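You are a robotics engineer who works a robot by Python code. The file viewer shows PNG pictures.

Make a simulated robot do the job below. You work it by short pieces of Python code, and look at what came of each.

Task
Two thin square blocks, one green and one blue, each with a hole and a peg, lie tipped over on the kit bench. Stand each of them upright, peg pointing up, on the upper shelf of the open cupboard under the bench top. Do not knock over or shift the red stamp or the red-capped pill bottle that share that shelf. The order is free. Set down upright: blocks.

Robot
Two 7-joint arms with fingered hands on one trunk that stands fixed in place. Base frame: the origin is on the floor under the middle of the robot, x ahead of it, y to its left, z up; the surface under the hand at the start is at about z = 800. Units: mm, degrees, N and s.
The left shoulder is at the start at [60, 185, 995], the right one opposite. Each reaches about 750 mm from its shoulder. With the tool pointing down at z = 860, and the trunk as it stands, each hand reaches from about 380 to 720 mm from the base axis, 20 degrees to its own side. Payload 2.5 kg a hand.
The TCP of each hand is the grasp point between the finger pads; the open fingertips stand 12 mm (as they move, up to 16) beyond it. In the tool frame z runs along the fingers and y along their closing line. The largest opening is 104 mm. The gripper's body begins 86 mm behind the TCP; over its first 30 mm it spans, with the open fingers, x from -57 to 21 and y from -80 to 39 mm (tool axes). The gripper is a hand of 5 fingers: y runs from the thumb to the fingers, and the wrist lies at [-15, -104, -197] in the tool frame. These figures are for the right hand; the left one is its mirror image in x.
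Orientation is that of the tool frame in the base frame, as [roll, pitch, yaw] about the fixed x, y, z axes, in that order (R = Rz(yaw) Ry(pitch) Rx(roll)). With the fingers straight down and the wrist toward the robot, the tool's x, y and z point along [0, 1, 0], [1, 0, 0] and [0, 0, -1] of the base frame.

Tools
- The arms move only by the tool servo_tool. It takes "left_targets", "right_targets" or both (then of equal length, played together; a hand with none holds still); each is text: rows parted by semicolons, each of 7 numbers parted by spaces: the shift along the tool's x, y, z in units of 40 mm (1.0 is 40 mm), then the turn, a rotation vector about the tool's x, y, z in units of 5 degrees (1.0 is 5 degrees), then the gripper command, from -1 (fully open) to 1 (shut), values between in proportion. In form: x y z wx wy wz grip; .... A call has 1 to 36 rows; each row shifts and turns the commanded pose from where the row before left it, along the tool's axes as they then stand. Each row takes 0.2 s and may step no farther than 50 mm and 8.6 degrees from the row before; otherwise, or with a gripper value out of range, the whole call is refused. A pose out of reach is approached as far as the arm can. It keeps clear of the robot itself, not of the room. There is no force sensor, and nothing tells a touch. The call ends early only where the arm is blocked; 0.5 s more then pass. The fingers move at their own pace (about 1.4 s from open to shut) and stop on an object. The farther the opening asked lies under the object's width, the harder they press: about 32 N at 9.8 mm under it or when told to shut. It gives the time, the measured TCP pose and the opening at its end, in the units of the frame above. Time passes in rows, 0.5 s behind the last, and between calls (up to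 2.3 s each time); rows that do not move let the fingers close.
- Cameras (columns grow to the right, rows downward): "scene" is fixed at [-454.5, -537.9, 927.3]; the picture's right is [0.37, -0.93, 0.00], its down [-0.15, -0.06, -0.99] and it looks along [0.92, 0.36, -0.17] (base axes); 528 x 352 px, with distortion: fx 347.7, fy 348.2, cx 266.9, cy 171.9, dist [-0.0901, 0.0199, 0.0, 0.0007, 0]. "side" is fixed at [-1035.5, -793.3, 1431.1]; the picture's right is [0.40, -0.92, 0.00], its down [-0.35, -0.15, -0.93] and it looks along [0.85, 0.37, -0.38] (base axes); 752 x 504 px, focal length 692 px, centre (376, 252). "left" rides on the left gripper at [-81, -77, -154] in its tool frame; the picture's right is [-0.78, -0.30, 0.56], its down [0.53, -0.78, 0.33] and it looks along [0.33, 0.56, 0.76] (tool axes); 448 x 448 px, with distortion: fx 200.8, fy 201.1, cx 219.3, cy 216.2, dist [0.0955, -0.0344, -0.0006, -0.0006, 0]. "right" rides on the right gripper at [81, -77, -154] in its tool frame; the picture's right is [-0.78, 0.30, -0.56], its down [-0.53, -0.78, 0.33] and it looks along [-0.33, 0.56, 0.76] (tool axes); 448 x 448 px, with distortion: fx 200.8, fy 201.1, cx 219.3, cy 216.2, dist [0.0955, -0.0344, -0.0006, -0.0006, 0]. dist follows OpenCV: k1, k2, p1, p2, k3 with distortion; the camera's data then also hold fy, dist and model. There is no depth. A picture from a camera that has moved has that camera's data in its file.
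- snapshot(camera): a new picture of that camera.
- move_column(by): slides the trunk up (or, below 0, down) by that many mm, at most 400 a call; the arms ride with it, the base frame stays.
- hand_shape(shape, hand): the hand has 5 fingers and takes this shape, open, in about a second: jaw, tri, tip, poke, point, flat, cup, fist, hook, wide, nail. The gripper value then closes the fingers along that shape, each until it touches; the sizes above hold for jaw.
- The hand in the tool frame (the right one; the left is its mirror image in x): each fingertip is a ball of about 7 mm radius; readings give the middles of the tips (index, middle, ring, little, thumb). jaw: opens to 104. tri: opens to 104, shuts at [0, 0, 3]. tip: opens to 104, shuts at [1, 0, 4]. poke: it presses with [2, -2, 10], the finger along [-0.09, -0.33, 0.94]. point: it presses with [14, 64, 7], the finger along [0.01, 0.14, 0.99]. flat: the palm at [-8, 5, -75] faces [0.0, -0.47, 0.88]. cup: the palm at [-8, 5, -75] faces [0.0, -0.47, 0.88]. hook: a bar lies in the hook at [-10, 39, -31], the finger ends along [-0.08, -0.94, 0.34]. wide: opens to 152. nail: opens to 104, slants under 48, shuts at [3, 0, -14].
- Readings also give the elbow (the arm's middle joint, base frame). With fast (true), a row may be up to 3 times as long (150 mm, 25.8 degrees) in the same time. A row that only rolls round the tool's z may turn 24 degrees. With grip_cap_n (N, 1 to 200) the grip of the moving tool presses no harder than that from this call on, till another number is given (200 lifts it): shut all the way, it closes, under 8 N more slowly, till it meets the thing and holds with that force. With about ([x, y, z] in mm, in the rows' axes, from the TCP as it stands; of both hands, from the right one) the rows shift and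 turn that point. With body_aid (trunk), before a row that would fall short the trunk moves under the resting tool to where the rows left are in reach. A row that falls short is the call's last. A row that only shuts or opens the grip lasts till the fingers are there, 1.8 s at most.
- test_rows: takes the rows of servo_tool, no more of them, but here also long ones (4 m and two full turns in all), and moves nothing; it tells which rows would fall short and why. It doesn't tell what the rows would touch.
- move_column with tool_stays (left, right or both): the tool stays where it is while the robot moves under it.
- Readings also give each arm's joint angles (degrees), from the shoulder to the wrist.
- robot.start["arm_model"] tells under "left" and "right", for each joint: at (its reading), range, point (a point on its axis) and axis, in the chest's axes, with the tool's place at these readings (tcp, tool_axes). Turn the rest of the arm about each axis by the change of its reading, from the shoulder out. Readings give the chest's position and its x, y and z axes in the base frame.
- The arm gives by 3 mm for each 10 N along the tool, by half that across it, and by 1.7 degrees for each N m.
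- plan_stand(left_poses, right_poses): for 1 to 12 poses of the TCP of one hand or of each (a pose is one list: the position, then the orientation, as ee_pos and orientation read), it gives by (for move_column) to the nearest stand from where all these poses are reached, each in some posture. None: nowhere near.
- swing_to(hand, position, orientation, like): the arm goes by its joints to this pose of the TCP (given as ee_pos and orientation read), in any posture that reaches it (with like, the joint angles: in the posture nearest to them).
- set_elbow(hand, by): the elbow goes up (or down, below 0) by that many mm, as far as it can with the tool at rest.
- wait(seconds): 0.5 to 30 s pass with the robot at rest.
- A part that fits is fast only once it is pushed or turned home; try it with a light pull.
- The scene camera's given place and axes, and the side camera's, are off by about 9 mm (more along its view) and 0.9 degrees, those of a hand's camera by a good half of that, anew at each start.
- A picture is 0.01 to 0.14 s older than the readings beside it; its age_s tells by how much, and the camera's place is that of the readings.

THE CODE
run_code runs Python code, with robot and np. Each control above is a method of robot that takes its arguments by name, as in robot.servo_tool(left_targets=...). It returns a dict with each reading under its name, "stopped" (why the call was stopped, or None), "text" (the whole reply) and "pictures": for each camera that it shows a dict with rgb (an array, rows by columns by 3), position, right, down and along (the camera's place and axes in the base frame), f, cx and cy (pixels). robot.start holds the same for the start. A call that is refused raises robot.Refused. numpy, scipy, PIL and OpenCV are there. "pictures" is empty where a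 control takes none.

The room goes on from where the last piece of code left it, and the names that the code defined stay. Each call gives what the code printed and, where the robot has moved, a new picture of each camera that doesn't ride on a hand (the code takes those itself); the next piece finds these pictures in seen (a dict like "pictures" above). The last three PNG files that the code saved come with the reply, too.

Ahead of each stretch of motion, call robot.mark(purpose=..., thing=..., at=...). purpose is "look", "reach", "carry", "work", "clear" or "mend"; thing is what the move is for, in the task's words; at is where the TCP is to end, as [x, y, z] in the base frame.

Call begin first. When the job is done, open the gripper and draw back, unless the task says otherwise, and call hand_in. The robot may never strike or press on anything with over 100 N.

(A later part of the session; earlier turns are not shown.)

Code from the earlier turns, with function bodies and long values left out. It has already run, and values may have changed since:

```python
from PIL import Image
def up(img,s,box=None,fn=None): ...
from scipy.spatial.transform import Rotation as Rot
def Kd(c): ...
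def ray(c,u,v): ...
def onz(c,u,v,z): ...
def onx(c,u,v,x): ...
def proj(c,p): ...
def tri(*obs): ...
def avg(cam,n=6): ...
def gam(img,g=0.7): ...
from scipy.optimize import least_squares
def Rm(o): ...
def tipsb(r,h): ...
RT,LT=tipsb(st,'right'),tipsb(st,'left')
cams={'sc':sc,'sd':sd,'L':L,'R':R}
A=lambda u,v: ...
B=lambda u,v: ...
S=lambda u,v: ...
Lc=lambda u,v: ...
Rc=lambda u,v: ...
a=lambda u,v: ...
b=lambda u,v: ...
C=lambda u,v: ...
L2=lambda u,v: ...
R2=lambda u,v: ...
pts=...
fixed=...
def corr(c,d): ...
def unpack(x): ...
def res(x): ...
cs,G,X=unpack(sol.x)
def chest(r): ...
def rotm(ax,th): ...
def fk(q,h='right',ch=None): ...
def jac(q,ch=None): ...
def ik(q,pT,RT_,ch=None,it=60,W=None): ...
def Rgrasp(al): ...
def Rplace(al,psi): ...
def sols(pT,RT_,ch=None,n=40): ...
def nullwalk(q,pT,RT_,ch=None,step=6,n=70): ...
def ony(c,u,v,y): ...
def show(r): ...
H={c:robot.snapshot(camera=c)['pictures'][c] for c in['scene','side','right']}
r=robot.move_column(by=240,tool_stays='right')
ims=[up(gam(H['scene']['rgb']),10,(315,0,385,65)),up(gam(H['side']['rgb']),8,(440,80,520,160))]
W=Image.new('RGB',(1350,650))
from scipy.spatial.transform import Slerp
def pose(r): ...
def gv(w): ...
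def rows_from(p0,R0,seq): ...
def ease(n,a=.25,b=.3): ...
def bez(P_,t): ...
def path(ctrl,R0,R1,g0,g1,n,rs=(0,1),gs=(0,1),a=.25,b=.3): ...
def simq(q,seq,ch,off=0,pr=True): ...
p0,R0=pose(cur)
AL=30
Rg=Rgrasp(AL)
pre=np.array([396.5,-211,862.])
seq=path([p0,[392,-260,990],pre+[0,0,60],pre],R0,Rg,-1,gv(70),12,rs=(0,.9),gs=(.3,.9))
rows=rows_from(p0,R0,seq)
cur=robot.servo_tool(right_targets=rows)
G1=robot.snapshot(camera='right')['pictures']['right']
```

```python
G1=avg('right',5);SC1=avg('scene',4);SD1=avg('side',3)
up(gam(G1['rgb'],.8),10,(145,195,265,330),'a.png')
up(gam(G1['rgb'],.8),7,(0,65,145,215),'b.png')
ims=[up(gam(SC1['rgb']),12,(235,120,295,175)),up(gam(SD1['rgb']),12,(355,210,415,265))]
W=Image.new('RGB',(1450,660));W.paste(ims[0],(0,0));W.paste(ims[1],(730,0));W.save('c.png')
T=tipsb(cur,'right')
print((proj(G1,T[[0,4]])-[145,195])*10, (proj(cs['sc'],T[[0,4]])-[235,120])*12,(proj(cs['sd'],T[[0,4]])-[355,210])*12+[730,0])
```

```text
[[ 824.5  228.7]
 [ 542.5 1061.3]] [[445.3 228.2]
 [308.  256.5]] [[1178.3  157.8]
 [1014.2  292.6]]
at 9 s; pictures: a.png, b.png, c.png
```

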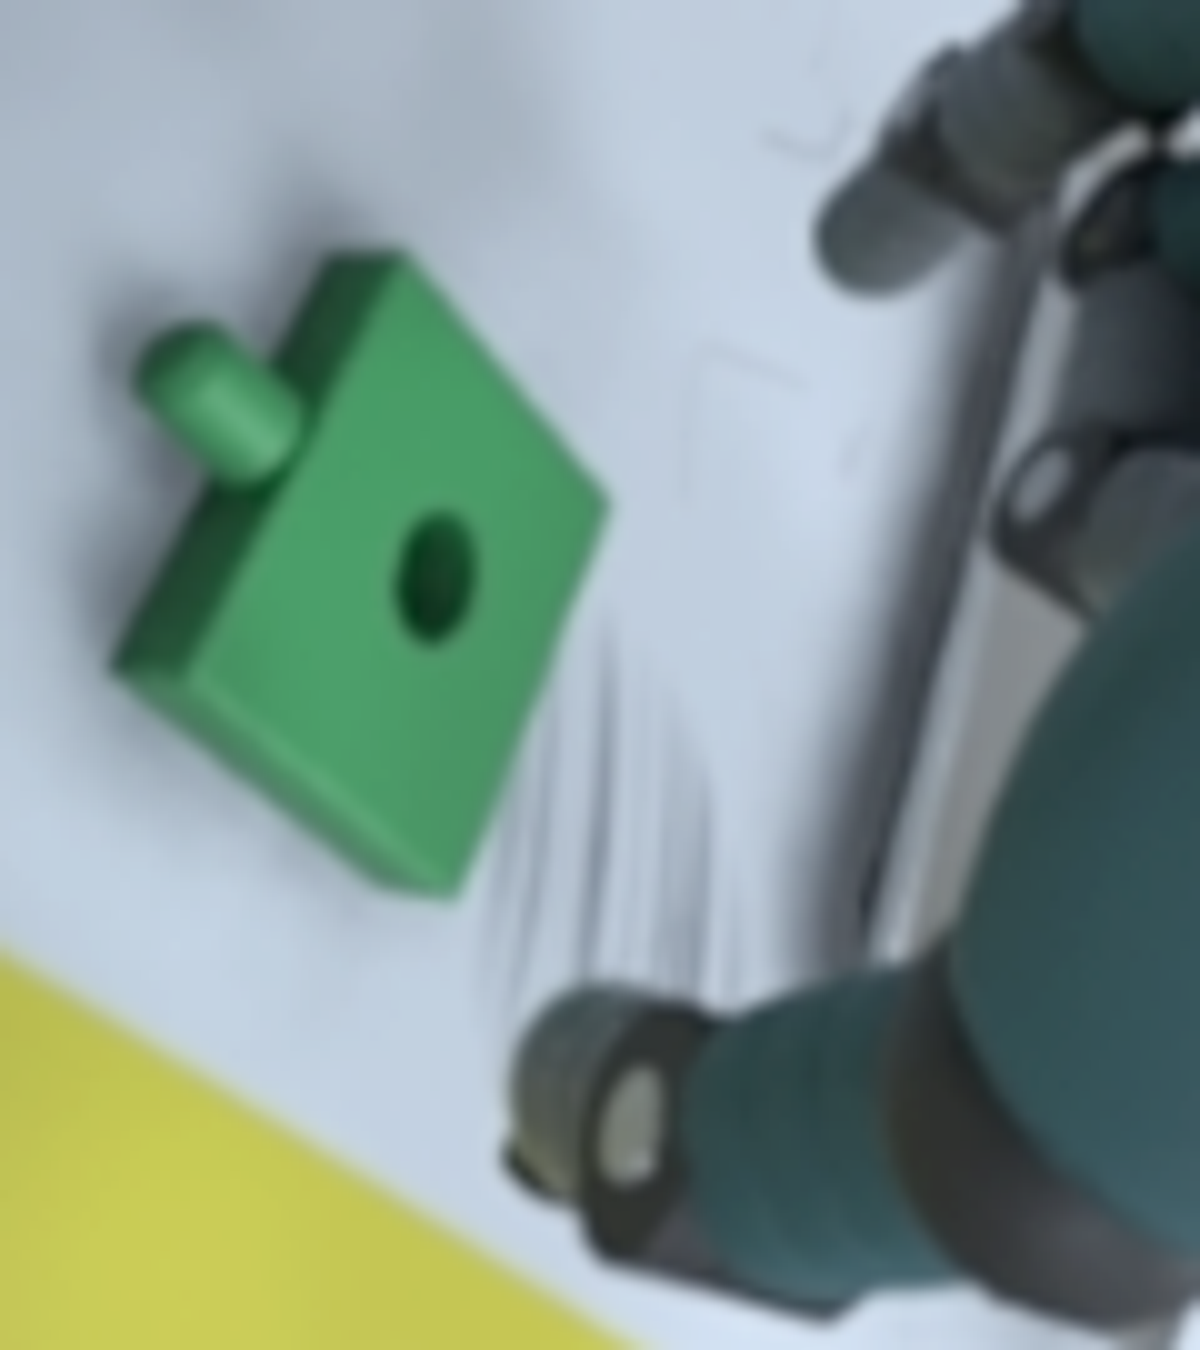

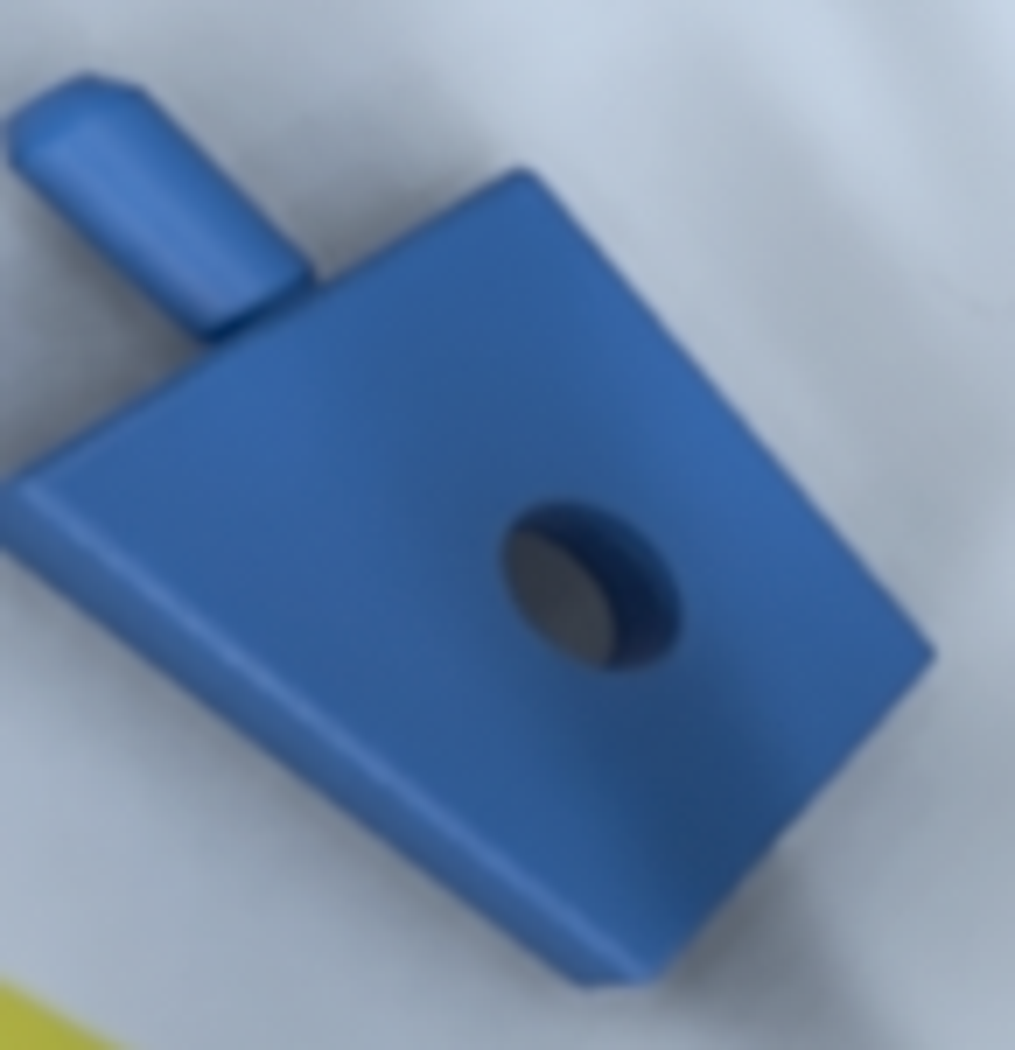

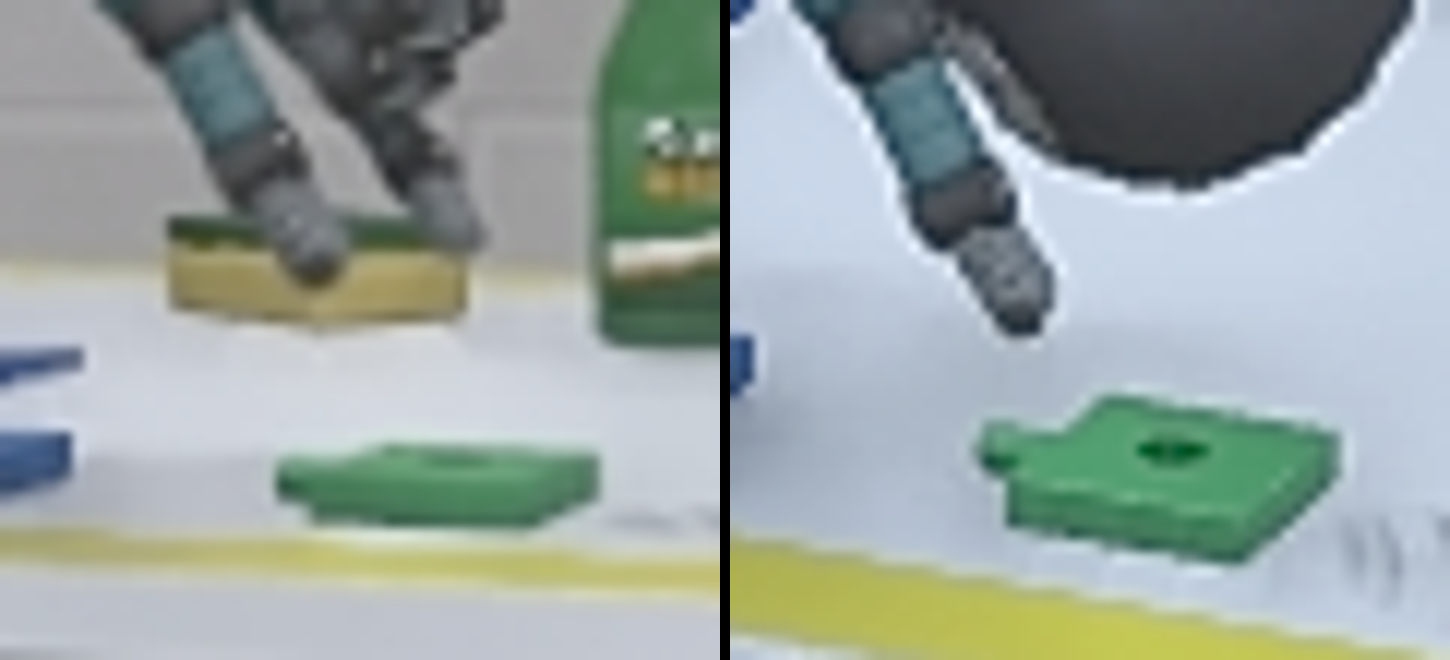

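```python
def corrm(c,d):
    M=np.array([c['right'],c['down'],c['along']]).T
    return corr(c,np.r_[M@d[:3],M@d[3:]])
cams['G1']=G1
g_=lambda u,v:('G1',145+u/10,195+v/10); h_=lambda u,v:('G1',u/7,65+v/7)
for n,o in [('gh',g_(435,577)),('g1',g_(402,248)),('g2',g_(614,503)),('g3',g_(455,905)),('g4',g_(180,687)),('bh',h_(592,586)),('b1',h_(524,164)),('b2',h_(940,655)),('b4',h_(15,484))]:
    pts[n][0].append(o)
pts['b3']=([h_(648,986),S(292,266)],{2:('zb',0)})
pts['g4l']=([g_(106,668),('sc',235+308/12,120+522/12),('sd',355+(1008-730)/12,210+523/12)],{2:('zt',0)})
pts['g3l']=([g_(383,890),('sc',235+540/12,120+529/12),('sd',355+(1243-730)/12,210+563/12)],{2:('zt',0)})
pts['e10']=([('G1',0,800/2.5)],{0:('xe',0),2:('zt',0)})
pts['H'][0].append(('G1',658/2.5,970/2.5));pts['K'][0].append(('G1',592/2.5,940/2.5))
fixed+= [(T[0],g_(873,238)),(T[4],g_(588,1068)),(T[0],('sc',235+452/12,120+220/12)),(T[4],('sc',235+312/12,120+252/12)),(T[4],('sd',355+(1020-730)/12,210+300/12))]
fixed+= [(RT[0],R2(466,407))]
grp={'sc':0,'sd':1,'L':2}
def BA(X0,G0_):
    names=list(pts);gn=list(G0_);hv=[k for k in cams if k not in grp];nh=24+6*len(hv)
    x0=[np.zeros(nh),list(G0_.values())]
    for n in names:
        ob,con=pts[n]
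        if n in X0:p=X0[n]
        elif 2 in con: p=onz(cams[ob[0][0]],*ob[0][1:],G0_[con[2][0]])
        elif 0 in con: p=onx(cams[ob[0][0]],*ob[0][1:],G0_[con[0][0]])
        else: p=tri(*[(cams[o[0]],o[1],o[2]) for o in ob])[0]
        x0.append(p)
    x0=np.concatenate(x0)
    def unpack(x):
        cs={k:corrm(cams[k],x[6*i:6*i+6]) for k,i in grp.items()}
        for j,k in enumerate(hv):cs[k]=corrm(cams[k],x[18:24]+x[24+6*j:30+6*j])
        return cs,dict(zip(gn,x[nh:nh+len(gn)])),dict(zip(names,x[nh+len(gn):].reshape(-1,3)))
    def res(x):
        cs,G,X=unpack(x);r=[]
        for i in range(4):
            s=1 if i<2 else .55
            r+=list(x[6*i:6*i+3]/(6*s))+list(x[6*i+3:6*i+6]/(.55*s))
        for j in range(len(hv)): r+=list(x[24+6*j:27+6*j]/.6)+list(x[27+6*j:30+6*j]/.12)
        Ry=Rm([0,0,-G['yaw']]);o0=np.array([300,0,0])
        for n in names:
            ob,con=pts[n];q=Ry@(X[n]-o0)+o0
            for o in ob: r+=list((proj(cs[o[0]],X[n])[0]-o[1:])/.6)
            for ax,(g,off) in con.items(): r.append((q[ax]-G[g]-off)/.7)
        for p,o in fixed: r+=list((proj(cs[o[0]],p)[0]-o[1:])/.8)
        r.append((G['zt']-800)/5)
        return np.array(r)
    sol=least_squares(res,x0,loss='soft_l1',x_scale='jac',max_nfev=25)
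    cs,G,X=unpack(sol.x);sg=np.sqrt(np.diag(np.linalg.inv(sol.jac.T@sol.jac)))
    print(sol.cost,len(sol.fun),sol.x[:24].reshape(4,6).round(2).tolist())
    print({g:(round(float(G[g]),1),round(float(sg[nh+i]),1)) for i,g in enumerate(gn)})
    return cs,G,X,sol.x[18:24]
cs,G,X,mount=BA(X,G)
for n in ['gh','g1','g2','g3','g4','g4l','g3l','bh','b1','b2','b3','b4','K','H']:print(n,X[n],[ (proj(cs[o[0]],X[n])[0]-o[1:]).round(1).tolist() for o in pts[n][0]])
print([(proj(cs[o[0]],p)[0]-o[1:]).round(1).tolist() for p,o in fixed])
```

```text
43.36062814405163 378 [[-7.22, -2.55, -5.79, -0.07, 0.71, 0.87], [2.6, 2.83, -7.28, 0.06, 0.2, -0.24], [3.99, -1.5, 4.59, -0.16, 0.1, -0.48], [-2.71, 1.83, 4.62, 0.17, -0.19, 0.42]]
{'zb': (811.6, 0.8), 'zt': (799.8, 0.8), 'xd': (321.4, 3.9), 'xs': (353.9, 7.3), 'yl': (221.7, 6.6), 'zs': (458.4, 4.9), 'xb': (933.0, 13.7), 'zd': (774.9, 2.2), 'xe': (303.1, 1.6), 'zu': (780.7, 1.1), 'xw': (331.8, 7.6), 'yaw': (-0.5, 0.2)}
gh [ 399.4 -223.7  812. ] [[0.1, 0.2], [0.3, -0.2], [-0.1, 0.5], [-0.2, -0.1]]
g1 [ 425.  -198.3  811.5] [[-0.1, -0.0], [0.3, -0.2], [-0.0, 0.0]]
g2 [ 424.7 -249.6  811.7] [[0.2, -0.1], [-0.2, 0.2], [-0.1, 0.1]]
g3 [ 373.2 -249.7  811.5] [[-0.0, -0.5], [-0.0, 0.1], [0.1, 0.2]]
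g4 [ 373.1 -198.5  811.3] [[-0.2, 0.4], [0.1, -0.3], [0.2, -0.2]]
g4l [ 374.3 -198.8  800.2] [[-0.1, -0.1], [0.1, -0.1], [0.2, 0.5]]
g3l [ 374.1 -250.5  800.2] [[-0.0, -0.1], [-0.5, 0.1], [0.6, 0.5]]
bh [400.  -92.7 811.7] [[0.0, -0.1], [-0.4, 0.2], [-1.2, 0.3], [0.1, 0.0]]
b1 [425.  -67.1 811.7] [[-0.5, 0.0], [-0.0, -0.2], [-0.0, 0.3]]
b2 [ 425.5 -118.6  811.6] [[0.4, -0.2], [-0.2, -0.0], [-0.1, -0.2]]
b3 [ 374.  -118.7  811.6] [[0.1, -0.0], [-0.6, 0.3]]
b4 [374.3 -67.1 811.2] [[0.2, 0.0], [-0.3, -0.3], [0.0, -0.1]]
K [ 313.8 -467.2  799.8] [[-0.1, -0.4], [0.5, -0.2], [-0.2, 0.4]]
H [ 312.3 -631.9  799.8] [[-0.2, 0.2], [-0.3, -0.6], [0.5, 0.3], [0.1, -0.2]]
[[0.8, 0.4], [0.2, -0.8], [-0.1, -0.5], [-0.2, 0.1], [0.7, -0.1], [1.0, 0.4], [-0.2, -0.2], [-0.3, 0.0], [-0.1, 0.4], [-0.2, 0.7], [-0.4, 0.6], [-0.8, -2.2], [0.2, 0.1], [-0.4, 0.5], [-0.0, 0.2], [-0.3, -0.5], [1.1, 0.7]]
at 9 s; pictures: none, as the robot has not moved
```

```python
p0,R0=pose(cur)
tgt=np.array([399.4,-215,811.4])
seq=path([p0,tgt+[0,0,30],tgt],R0,Rg,gv(70),gv(70),6,a=.2,b=.5)
cur=robot.servo_tool(right_targets=rows_from(p0,R0,seq));show(cur)
print(tipsb(cur,'right'))
def look(box=(150,170,290,330),s=6,sb=None,db=None):
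    h=avg('right',3);s_=avg('scene',3);d_=avg('side',2)
    up(gam(h['rgb'],.8),s,box,'a.png')
    p=np.array(cur['right_ee_pos']);u,v=proj(cs['sc'],p)[0].round().astype(int);u2,v2=proj(cs['sd'],p)[0].round().astype(int)
    W=Image.new('RGB',(1450,720));W.paste(up(gam(s_['rgb']),12,(u-30,v-30,u+30,v+30)),(0,0));W.paste(up(gam(d_['rgb']),12,(u2-30,v2-30,u2+30,v2+30)),(730,0));W.save('b.png')
    print('crop origins',u-30,v-30,u2-30,v2-30)
    return h,s_,d_
G2,_,_=look();rG2=cur
```

```text
stopped None
time 10.1
right_ee_pos [398.9, -216.7, 812.3]
right_orientation [-180.0, 30.1, 89.7]
right_width 67.9
right_fingertips [[-0.4, 42.1, 3.9], [-8.9, -4.0, -47.4], [-23.6, -7.1, -55.0], [-36.4, -8.6, -61.6], [-0.3, -42.6, 3.5]]
right_joint angles [12.4, 33.5, -49.5, 108.5, -15.4, -86.3, 42.5]
right_elbow [126.9, -318.7, 1005.5]
chest position [4.2, -0.8, 1233.8]
left_ee_pos [528.9, -3.3, 1252.2]
[[ 441.  -219.2  809.1]
 [ 395.  -200.6  857.8]
 [ 391.8 -209.5  871.7]
 [ 390.3 -217.3  883.8]
 [ 356.3 -218.5  809.4]]
crop origins 240 128 359 217
at 10 s; pictures: scene, side, a.png, b.png
```

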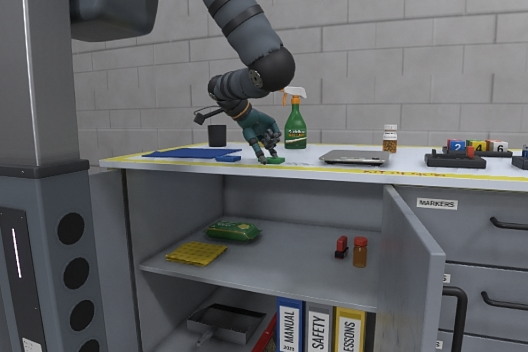

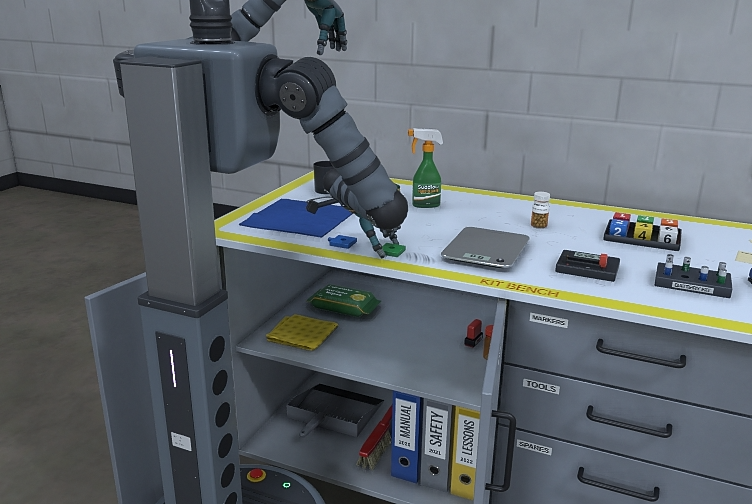

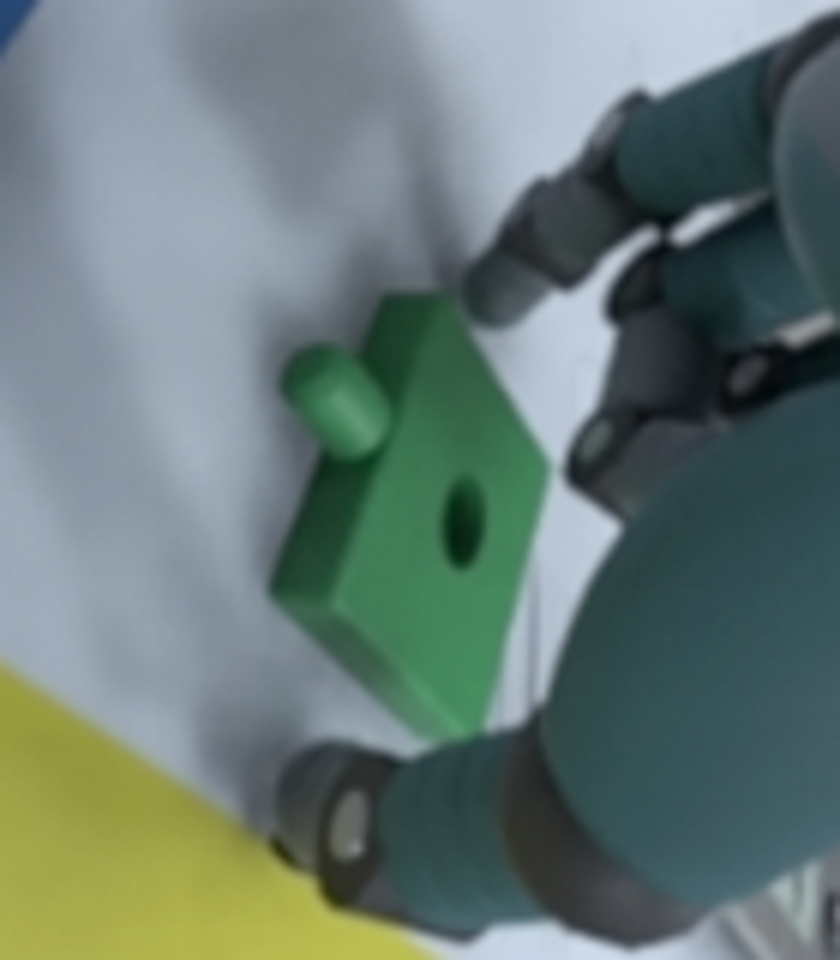

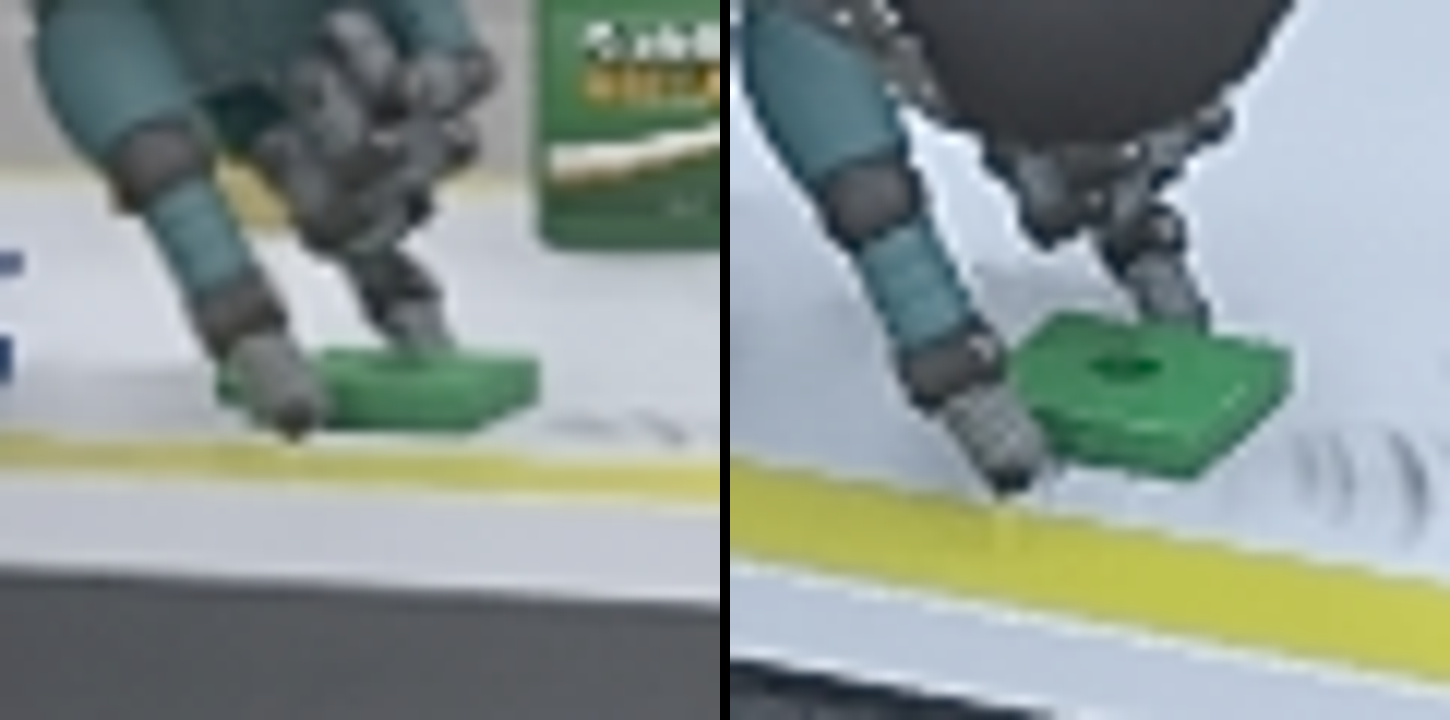

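```python
cams['G2']=G2
k_=lambda u,v:('G2',150+u/6,170+v/6)
c2=corrm(G2,mount)
for n,o in [('gh',k_(463,522)),('g1',k_(443,292)),('g2',k_(552,466)),('g4',k_(334,603)),('g4l',k_(269,595))]:
    print(n,(proj(c2,X[n])[0]-o[1:]).round(1));pts[n][0].append(o)
T=tipsb(cur,'right')
fixed+=[(T[0],k_(497,296))]
cs,G,X,mount=BA(X,G)
for n in ['gh','g1','g2','g3','g4','g4l','g3l','bh']:print(n,X[n])
print((proj(cs['G2'],T[[0,4]])-[150,170])*6,(proj(cs['sc'],T[[0,4]])-[240,128])*12,(proj(cs['sd'],T[[0,4]])-[359,217])*12+[730,0])
print(onx(cs['sc'],240+293/12,128+441/12,356),onx(cs['sd'],359+(1005-730)/12,217+497/12,355))
```

```text
gh [-0.7  0.3]
g1 [-0.6  0. ]
g2 [-0.3  0.5]
g4 [-1.6  1.2]
g4l [-1.6 -0.1]
45.577536150992735 396 [[-7.35, -2.74, -5.04, -0.06, 0.72, 0.88], [2.24, 2.89, -6.15, 0.07, 0.22, -0.22], [3.78, -1.79, 4.43, -0.14, 0.1, -0.47], [-3.1, 1.88, 4.37, 0.2, -0.09, 0.5]]
{'zb': (811.9, 0.7), 'zt': (800.2, 0.8), 'xd': (321.9, 3.8), 'xs': (354.3, 7.3), 'yl': (221.6, 6.6), 'zs': (459.1, 4.8), 'xb': (932.8, 13.8), 'zd': (775.2, 2.2), 'xe': (303.6, 1.6), 'zu': (781.0, 1.1), 'xw': (332.2, 7.6), 'yaw': (-0.6, 0.2)}
gh [ 399.6 -223.7  812.3]
g1 [ 425.2 -198.4  811.7]
g2 [ 425.1 -249.6  811.9]
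g3 [ 373.5 -249.7  811.7]
g4 [ 373.8 -198.4  811.7]
g4l [ 374.4 -199.   800.7]
g3l [ 374.3 -250.5  800.5]
bh [400.2 -92.7 812. ]
[[501.8 294.4]
 [341.1 797.2]] [[436.8 350.9]
 [302.7 398.5]] [[1180.8  309. ]
 [1018.2  450.2]]
[ 356.  -216.3  800.3] [ 355.  -216.3  799.5]
at 10 s; pictures: none, as the robot has not moved
```

```python
cur=robot.servo_tool(right_targets='0 0 0 0 0 0 1',grip_cap_n=15);show(cur)
print(tipsb(cur,'right'))
G3,_,_=look();rG3=cur
```

```text
stopped None
time 10.8
right_ee_pos [399.0, -217.0, 812.5]
right_orientation [-180.0, 30.1, 89.7]
right_width 53.7
right_fingertips [[-0.7, 32.5, 4.2], [-8.9, -4.0, -47.4], [-23.6, -7.1, -55.0], [-36.4, -8.6, -61.6], [-0.6, -35.1, 2.6]]
right_joint angles [12.4, 33.5, -49.4, 108.6, -15.3, -86.3, 42.5]
right_elbow [126.9, -318.7, 1005.5]
chest position [4.2, -0.7, 1233.8]
left_ee_pos [529.0, -3.2, 1252.0]
[[ 431.5 -219.9  809.2]
 [ 395.1 -200.9  858. ]
 [ 391.9 -209.8  871.9]
 [ 390.4 -217.6  884. ]
 [ 363.9 -218.6  810.6]]
crop origins 240 128 359 217
at 11 s; pictures: scene, side, a.png, b.png
```

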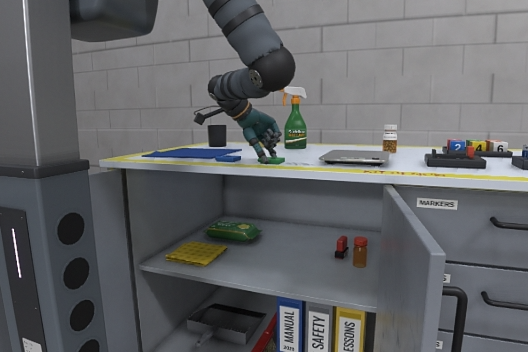

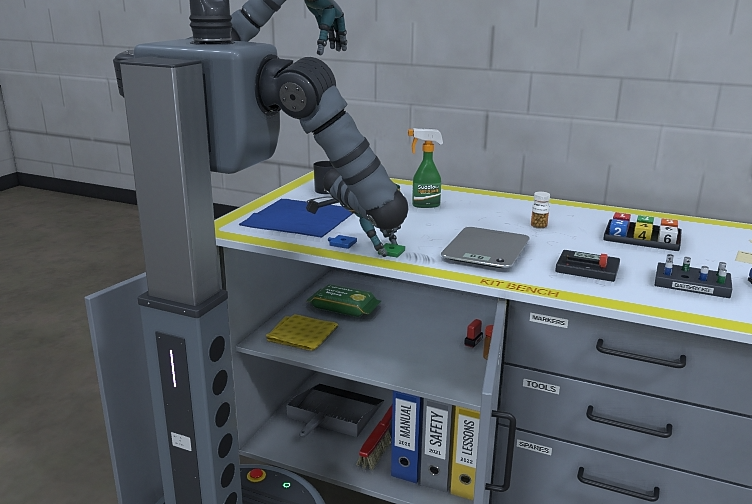

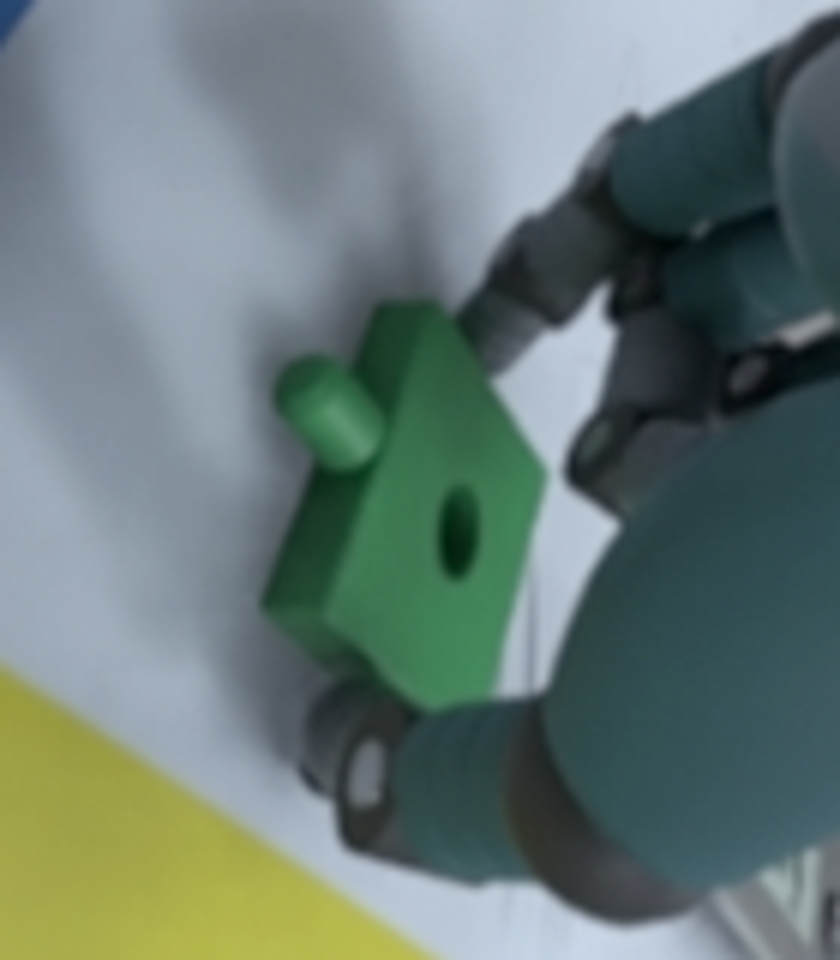

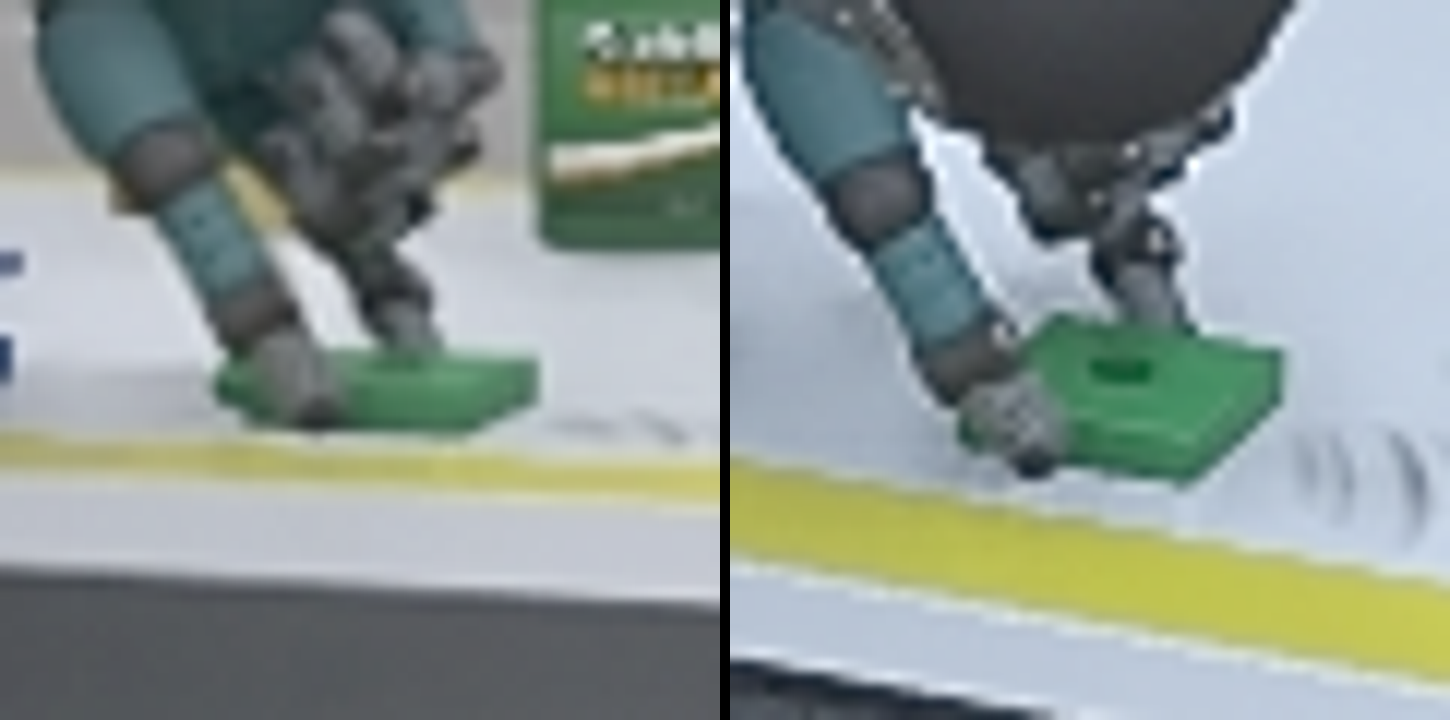

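```python
p0,R0=pose(cur)
robot.mark(purpose='carry',thing='green block',at=[440,-125,495])
tgt=p0+[-8,4,50]
seq=path([p0,p0+[0,0,35],tgt],R0,R0,1,1,5,a=.5,b=.2)
cur=robot.servo_tool(right_targets=rows_from(p0,R0,seq));show(cur)
G4,_,_=look();rG4=cur
p0,R0=pose(cur);PSI=35;Rp=Rplace(AL,PSI)
ret=np.array([240,-150,815.])
seq=path([p0,[330,-185,900],[240,-155,890],ret],R0,Rp,1,1,18,rs=(0,.85),a=.15,b=.2)
Q=simq(cur['right_joint angles'],seq,chest(cur))
rows=rows_from(p0,R0,seq);print(robot.test_rows(right_targets=rows)['text'])
```

```text
stopped None
time 12.4
right_ee_pos [390.2, -210.7, 858.6]
right_orientation [-180.0, 30.1, 89.7]
right_width 44.0
right_fingertips [[0.1, 29.0, 4.5], [-9.3, -2.6, -58.0], [-24.6, -6.4, -63.9], [-35.8, -5.4, -69.2], [0.0, -31.8, 3.2]]
right_joint angles [14.0, 35.1, -48.3, 118.6, -12.7, -95.4, 39.1]
right_elbow [127.3, -327.4, 1016.8]
chest position [4.1, -2.2, 1236.1]
left_ee_pos [529.0, -3.4, 1251.9]
crop origins 237 111 356 200
[ 386. -209.  861.] [ 13.  35. -47. 119. -13. -95.  41.] elb [ 125. -329. 1016.] wr [ 280. -128. 1041.] 0.0
[ 378. -206.  866.] [ 10.  37. -45. 123. -13. -94.  46.] elb [ 112. -335. 1017.] wr [ 268. -134. 1047.] 0.0
[ 368. -201.  871.] [  5.  39. -42. 128. -13. -92.  52.] elb [  95. -343. 1019.] wr [ 250. -143. 1053.] 0.0
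[ 356. -197.  876.] [ -0.  40. -40. 132. -14. -89.  59.] elb [  76. -351. 1023.] wr [ 232. -151. 1056.] 0.0
[ 345. -192.  879.] [ -6.  42. -37. 135. -16. -85.  67.] elb [  55. -358. 1028.] wr [ 212. -159. 1056.] 0.0
[ 333. -188.  881.] [-12.  44. -35. 138. -19. -81.  75.] elb [  33. -364. 1035.] wr [ 192. -165. 1054.] 0.0
[ 321. -183.  883.] [-20.  45. -33. 140. -23. -76.  84.] elb [  10. -369. 1044.] wr [ 172. -171. 1049.] 0.0
[ 309. -179.  883.] [-27.  46. -31. 141. -29. -70.  94.] elb [ -12. -371. 1054.] wr [ 151. -175. 1041.] 0.0
[ 297. -174.  881.] [-34.  45. -30. 140. -37. -64. 104.] elb [ -35. -370. 1064.] wr [ 130. -178. 1031.] 0.0
[ 285. -170.  878.] [-41.  44. -28. 138. -45. -58. 115.] elb [ -58. -365. 1072.] wr [ 110. -180. 1018.] 0.0
[ 274. -165.  874.] [-46.  41. -27. 135. -55. -52. 128.] elb [ -80. -355. 1078.] wr [  91. -180. 1002.] 0.0
[ 263. -161.  867.] [-51.  37. -25. 131. -65. -46. 142.] elb [ -99. -340. 1082.] wr [  73. -179.  983.] 0.0
[ 255. -158.  859.] [-53.  33. -25. 126. -77. -42. 158.] elb [-113. -324. 1082.] wr [  57. -176.  962.] 0.0
[ 248. -155.  848.] [-53.  29. -25. 120. -90. -41. 172.] elb [-121. -309. 1078.] wr [  43. -172.  938.] 0.052
[ 243. -152.  837.] [-48.  34. -33. 115. -90. -49. 172.] elb [ -98. -329. 1070.] wr [  37. -170.  922.] 0.18
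[ 241. -151.  826.] [-45.  36. -37. 112. -90. -52. 172.] elb [ -87. -334. 1065.] wr [  35. -169.  912.] 0.217
[ 240. -150.  819.] [-43.  36. -39. 110. -90. -54. 172.] elb [ -81. -335. 1061.] wr [  34. -168.  904.] 0.241
[ 240. -150.  815.] [-42.  36. -40. 109. -90. -54. 172.] elb [ -78. -335. 1059.] wr [  34. -168.  901.] 0.253
every row is in reach
right fingertips at the last pose, as now bent (base frame): [[260.0, -174.0, 815.0], [194.0, -181.0, 839.0], [182.0, -185.0, 829.0], [173.0, -192.0, 821.0], [225.0, -124.0, 816.0]]
at 12 s; pictures: scene, side, a.png, b.png
```

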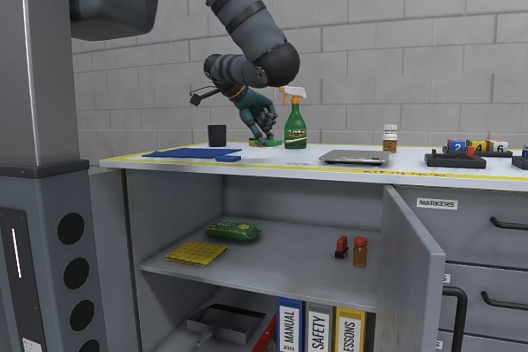

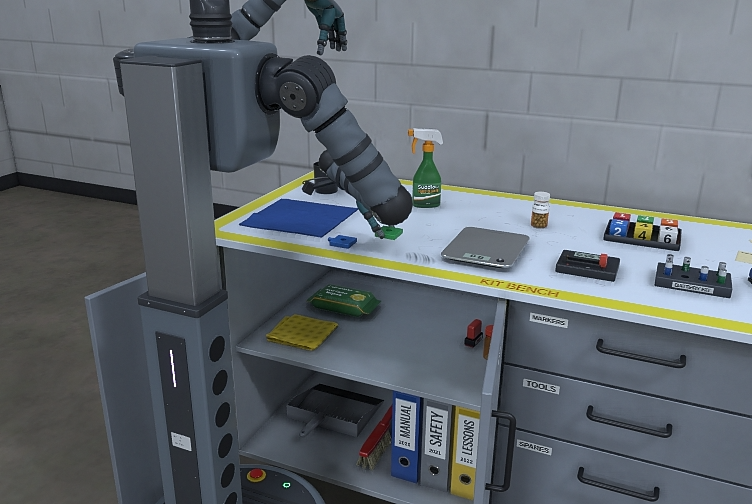

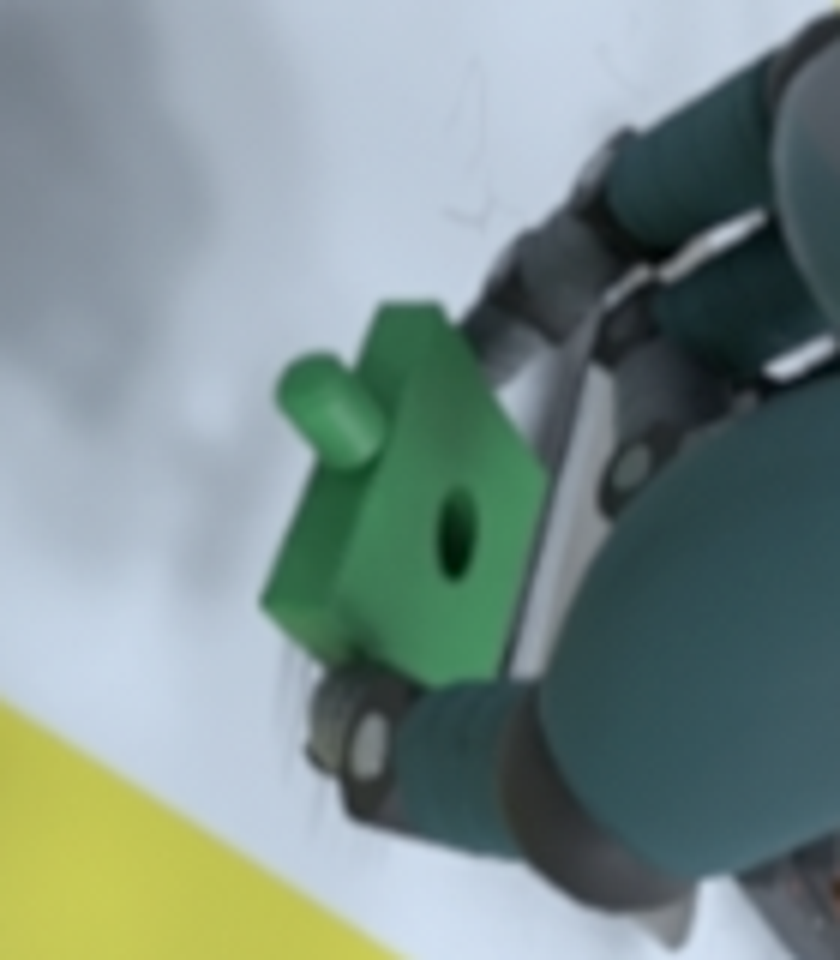

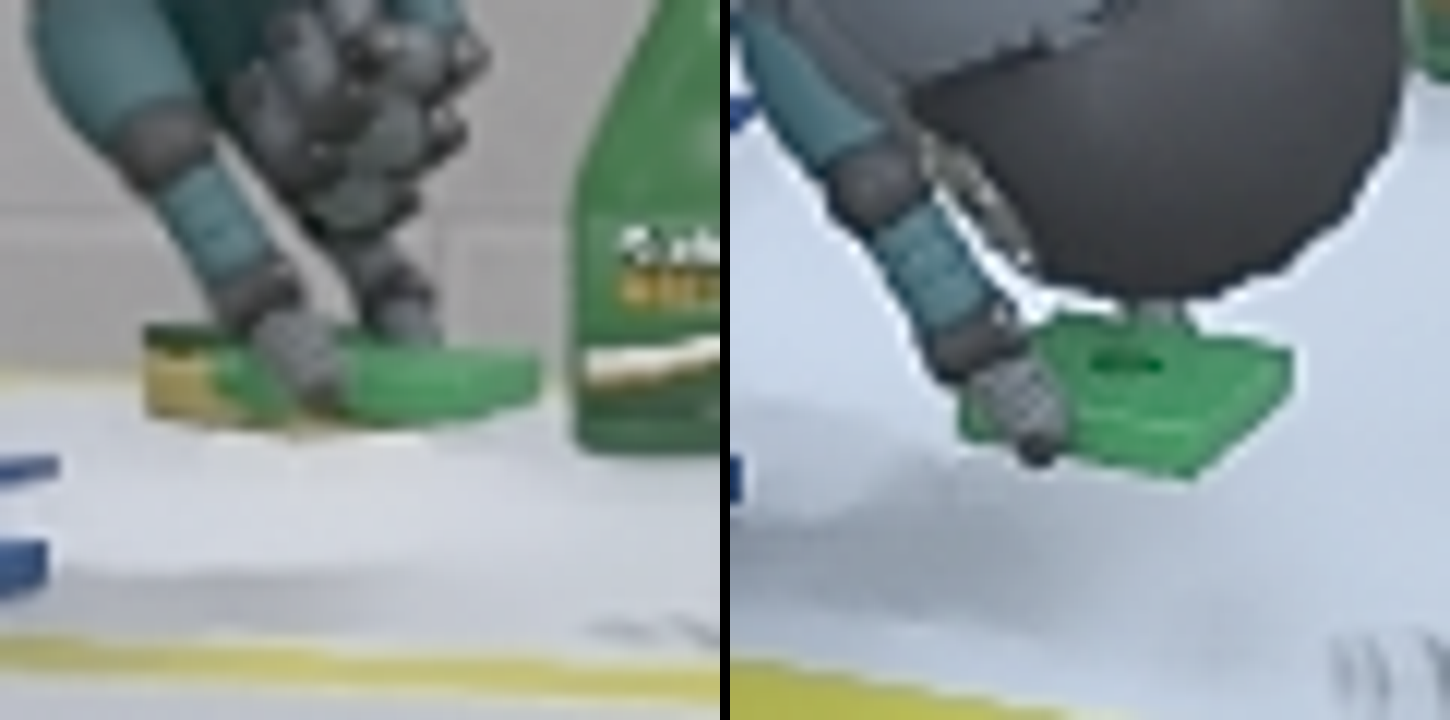

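```python
ch=chest(cur);q=np.array(cur['right_joint angles'])
off=fk(q,ch=ch)[0]-p0;print('model offset',off)
for PSI in(50,60,70):
  for yy in(-100,-220):
    Rp=Rplace(AL,PSI);ret=np.array([245,yy-30 if yy>-150 else yy,815.])
    s1=path([p0,[330,(p0[1]+ret[1])/2,900],[245,ret[1],890],ret],R0,Rp,1,1,18,rs=(0,.9),a=.15,b=.2)
    Q=simq(q,s1,ch,off,False)
    ch2=(ch[0]-[0,0,240],ch[1])
    s2=path([ret-[0,0,240],[330,yy,540],[435,yy,540],[435,yy,497]],Rp,Rp,1,1,10)
    Q2=simq(Q[-1],s2,ch2,off,False)
    print(PSI,yy,'min',np.min(Q+Q2,0).round(0),'max',np.max(Q+Q2,0).round(0))
    print('   ret',Q[-1].round(0),fk(Q[-1],ch=ch)[2][3].round(0),' place',Q2[-1].round(0),fk(Q2[-1],ch=ch2)[2][[3,5]].round(0).tolist())
```

```text
model offset [-2.3 -1.3  3.5]
50 -100 min [-59. -10. -47.  73. -85. -95.  41.] max [ 13.  48.  11. 142.  -9.  25. 156.]
   ret [-54. -10.  11. 110. -68.  25. 130.] [-143. -141. 1063.]  place [-11.  -9.   9.  73. -77.  15. 134.] [[28.0, -148.0, 730.0], [238.0, -171.0, 586.0]]
50 -220 min [-64.  11. -47.  67. -43. -95.  41.] max [ 13.  60.  14. 141.  -5.  22. 131.]
   ret [-54.  11.  14. 106. -41.  22. 123.] [-143. -243. 1067.]  place [-10.  16.  -1.  67. -43.  16. 126.] [[34.0, -261.0, 738.0], [238.0, -291.0, 586.0]]
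60 -100 min [-57.  13. -47.  70. -38. -95.  40.] max [ 13.  52.  -1. 142.  -5.  15. 119.]
   ret [-53.  15.  -1. 110. -37.  15. 112.] [-136. -255. 1063.]  place [ -7.  13. -15.  70. -37.  10. 116.] [[46.0, -239.0, 731.0], [253.0, -203.0, 586.0]]
60 -220 min [-64.  29. -47.  61. -20. -95.  41.] max [ 13.  64.   9. 140.   0.  23. 117.]
   ret [-54.  29.   6. 103. -18.  23. 108.] [-119. -318. 1083.]  place [ -4.  29. -18.  61. -20.  22. 115.] [[63.0, -311.0, 757.0], [253.0, -323.0, 586.0]]
70 -100 min [-54.  25. -47.  65. -13. -95.  40.] max [ 13.  55.  -7. 141.   1.  14. 105.]
   ret [-49.  33.  -9. 108. -12.  14.  96.] [ -99. -328. 1071.]  place [  2.  25. -34.  65. -11.  14. 104.] [[84.0, -290.0, 748.0], [274.0, -233.0, 586.0]]
70 -220 min [-65.  36. -47.  51. -11. -95.  40.] max [ 13.  68.  11. 139.   6.  32. 113.]
   ret [-52.  45.  -3.  99.  -1.  27.  97.] [ -77. -375. 1102.]  place [  7.  36. -36.  51.  -8.  32. 112.] [[102.0, -336.0, 775.0], [274.0, -353.0, 586.0]]
at 12 s; pictures: none, as the robot has not moved
```

```python
PSI=65;Rp=Rplace(AL,PSI);ret=np.array([245,-120,818.])
seq=path([p0,[320,-175,875],[245,-125,870],ret],R0,Rp,1,1,20,rs=(0,.97),a=.12,b=.15)
Q=simq(q,seq,ch,off)
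rows=rows_from(p0,R0,seq);t=robot.test_rows(right_targets=rows);print(t['text'])
# block corners in the tool frame, and their clearance over the bench along the way
pg,Rg3=pose(rG3)
Bc=np.array([[397.5+i*25.7,-224+j*25.7,806+k*6] for i in(-1,1) for j in(-1,1) for k in(-1,1)])
Bt=(Bc-pg)@Rg3
print([round(float(min(np.hypot(max(0,303-c[0]),max(0,c[2]-800)) for c in p+Bt@Rr.T))) for p,Rr,g in seq])
if t['text'].startswith('every row'):
    cur=robot.servo_tool(right_targets=rows);show(cur)
    G5=avg('right',3);rG5=cur;up(gam(G5['rgb'],.8),2.5,None,'a.png')
```

```text
[ 386. -209.  860.] [ 13.  36. -47. 120. -12. -95.  40.] elb [ 124. -332. 1018.] wr [ 279. -129. 1044.] 0.0
[ 378. -204.  861.] [ 10.  37. -45. 123. -10. -93.  43.] elb [ 114. -338. 1019.] wr [ 269. -137. 1049.] 0.0
[ 369. -199.  863.] [  7.  39. -43. 127.  -8. -91.  47.] elb [ 101. -346. 1022.] wr [ 257. -146. 1054.] 0.0
[ 359. -194.  864.] [  3.  41. -40. 130.  -7. -88.  51.] elb [  87. -355. 1027.] wr [ 245. -156. 1057.] 0.0
[ 350. -189.  865.] [ -1.  44. -38. 133.  -6. -84.  55.] elb [  73. -363. 1032.] wr [ 233. -165. 1059.] 0.0
[ 341. -184.  866.] [ -5.  46. -35. 135.  -5. -80.  60.] elb [  59. -371. 1039.] wr [ 220. -174. 1059.] 0.0
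[ 332. -179.  867.] [-10.  48. -33. 137.  -5. -75.  65.] elb [  44. -379. 1048.] wr [ 208. -183. 1058.] 0.0
[ 323. -173.  867.] [-15.  50. -30. 138.  -5. -69.  70.] elb [  30. -386. 1058.] wr [ 195. -191. 1055.] 0.0
[ 314. -168.  867.] [-21.  52. -28. 139.  -7. -63.  75.] elb [  15. -392. 1068.] wr [ 182. -199. 1050.] 0.0
[ 305. -162.  866.] [-27.  53. -25. 139.  -9. -57.  81.] elb [   0. -396. 1077.] wr [ 169. -206. 1044.] 0.0
[ 296. -157.  865.] [-33.  53. -22. 139. -12. -50.  87.] elb [ -15. -397. 1085.] wr [ 155. -213. 1036.] 0.0
[ 287. -151.  863.] [-39.  52. -19. 137. -16. -43.  92.] elb [ -32. -394. 1091.] wr [ 142. -219. 1026.] 0.0
[ 279. -146.  860.] [-44.  50. -17. 136. -20. -35.  96.] elb [ -50. -387. 1094.] wr [ 129. -224. 1014.] 0.0
[ 270. -140.  857.] [-48.  46. -14. 133. -24. -27. 100.] elb [ -69. -376. 1095.] wr [ 117. -228. 1001.] 0.0
[ 262. -135.  852.] [-52.  41. -11. 130. -27. -19. 104.] elb [ -89. -360. 1093.] wr [ 105. -231.  985.] 0.0
[ 255. -130.  846.] [-53.  36.  -9. 126. -30. -10. 106.] elb [-105. -340. 1089.] wr [  93. -234.  967.] 0.0
[ 250. -125.  838.] [-54.  30.  -7. 121. -31.  -1. 107.] elb [-118. -318. 1082.] wr [  84. -236.  947.] 0.0
[ 246. -122.  829.] [-53.  25.  -6. 115. -30.   8. 108.] elb [-124. -298. 1073.] wr [  76. -238.  925.] 0.0
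[ 245. -120.  822.] [-52.  23.  -5. 111. -30.  12. 108.] elb [-124. -288. 1067.] wr [  73. -239.  911.] 0.0
[ 245. -120.  818.] [-51.  22.  -5. 110. -30.  13. 107.] elb [-123. -286. 1065.] wr [  73. -239.  907.] 0.0
every row is in reach
right fingertips at the last pose, as now bent (base frame): [[274.0, -131.0, 818.0], [220.0, -170.0, 842.0], [211.0, -180.0, 832.0], [207.0, -191.0, 824.0], [218.0, -106.0, 819.0]]
[46, 44, 43, 42, 40, 38, 37, 36, 37, 36, 34, 31, 28, 25, 24, 25, 27, 30, 30, 31]
stopped None
time 17.0
right_ee_pos [244.0, -121.3, 819.7]
right_orientation [-179.7, -59.8, 64.7]
right_width 43.5
right_fingertips [[0.1, 29.0, 4.5], [-8.9, -2.2, -59.4], [-25.3, -3.7, -66.4], [-37.3, -5.4, -71.1], [-1.2, -31.9, 2.5]]
right_joint angles [-51.3, 23.7, -6.6, 110.3, -23.0, 11.9, 101.4]
right_elbow [-122.9, -293.7, 1063.7]
chest position [2.0, -1.5, 1234.9]
left_ee_pos [528.8, -3.4, 1252.0]
at 17 s; pictures: scene, side, a.png
```

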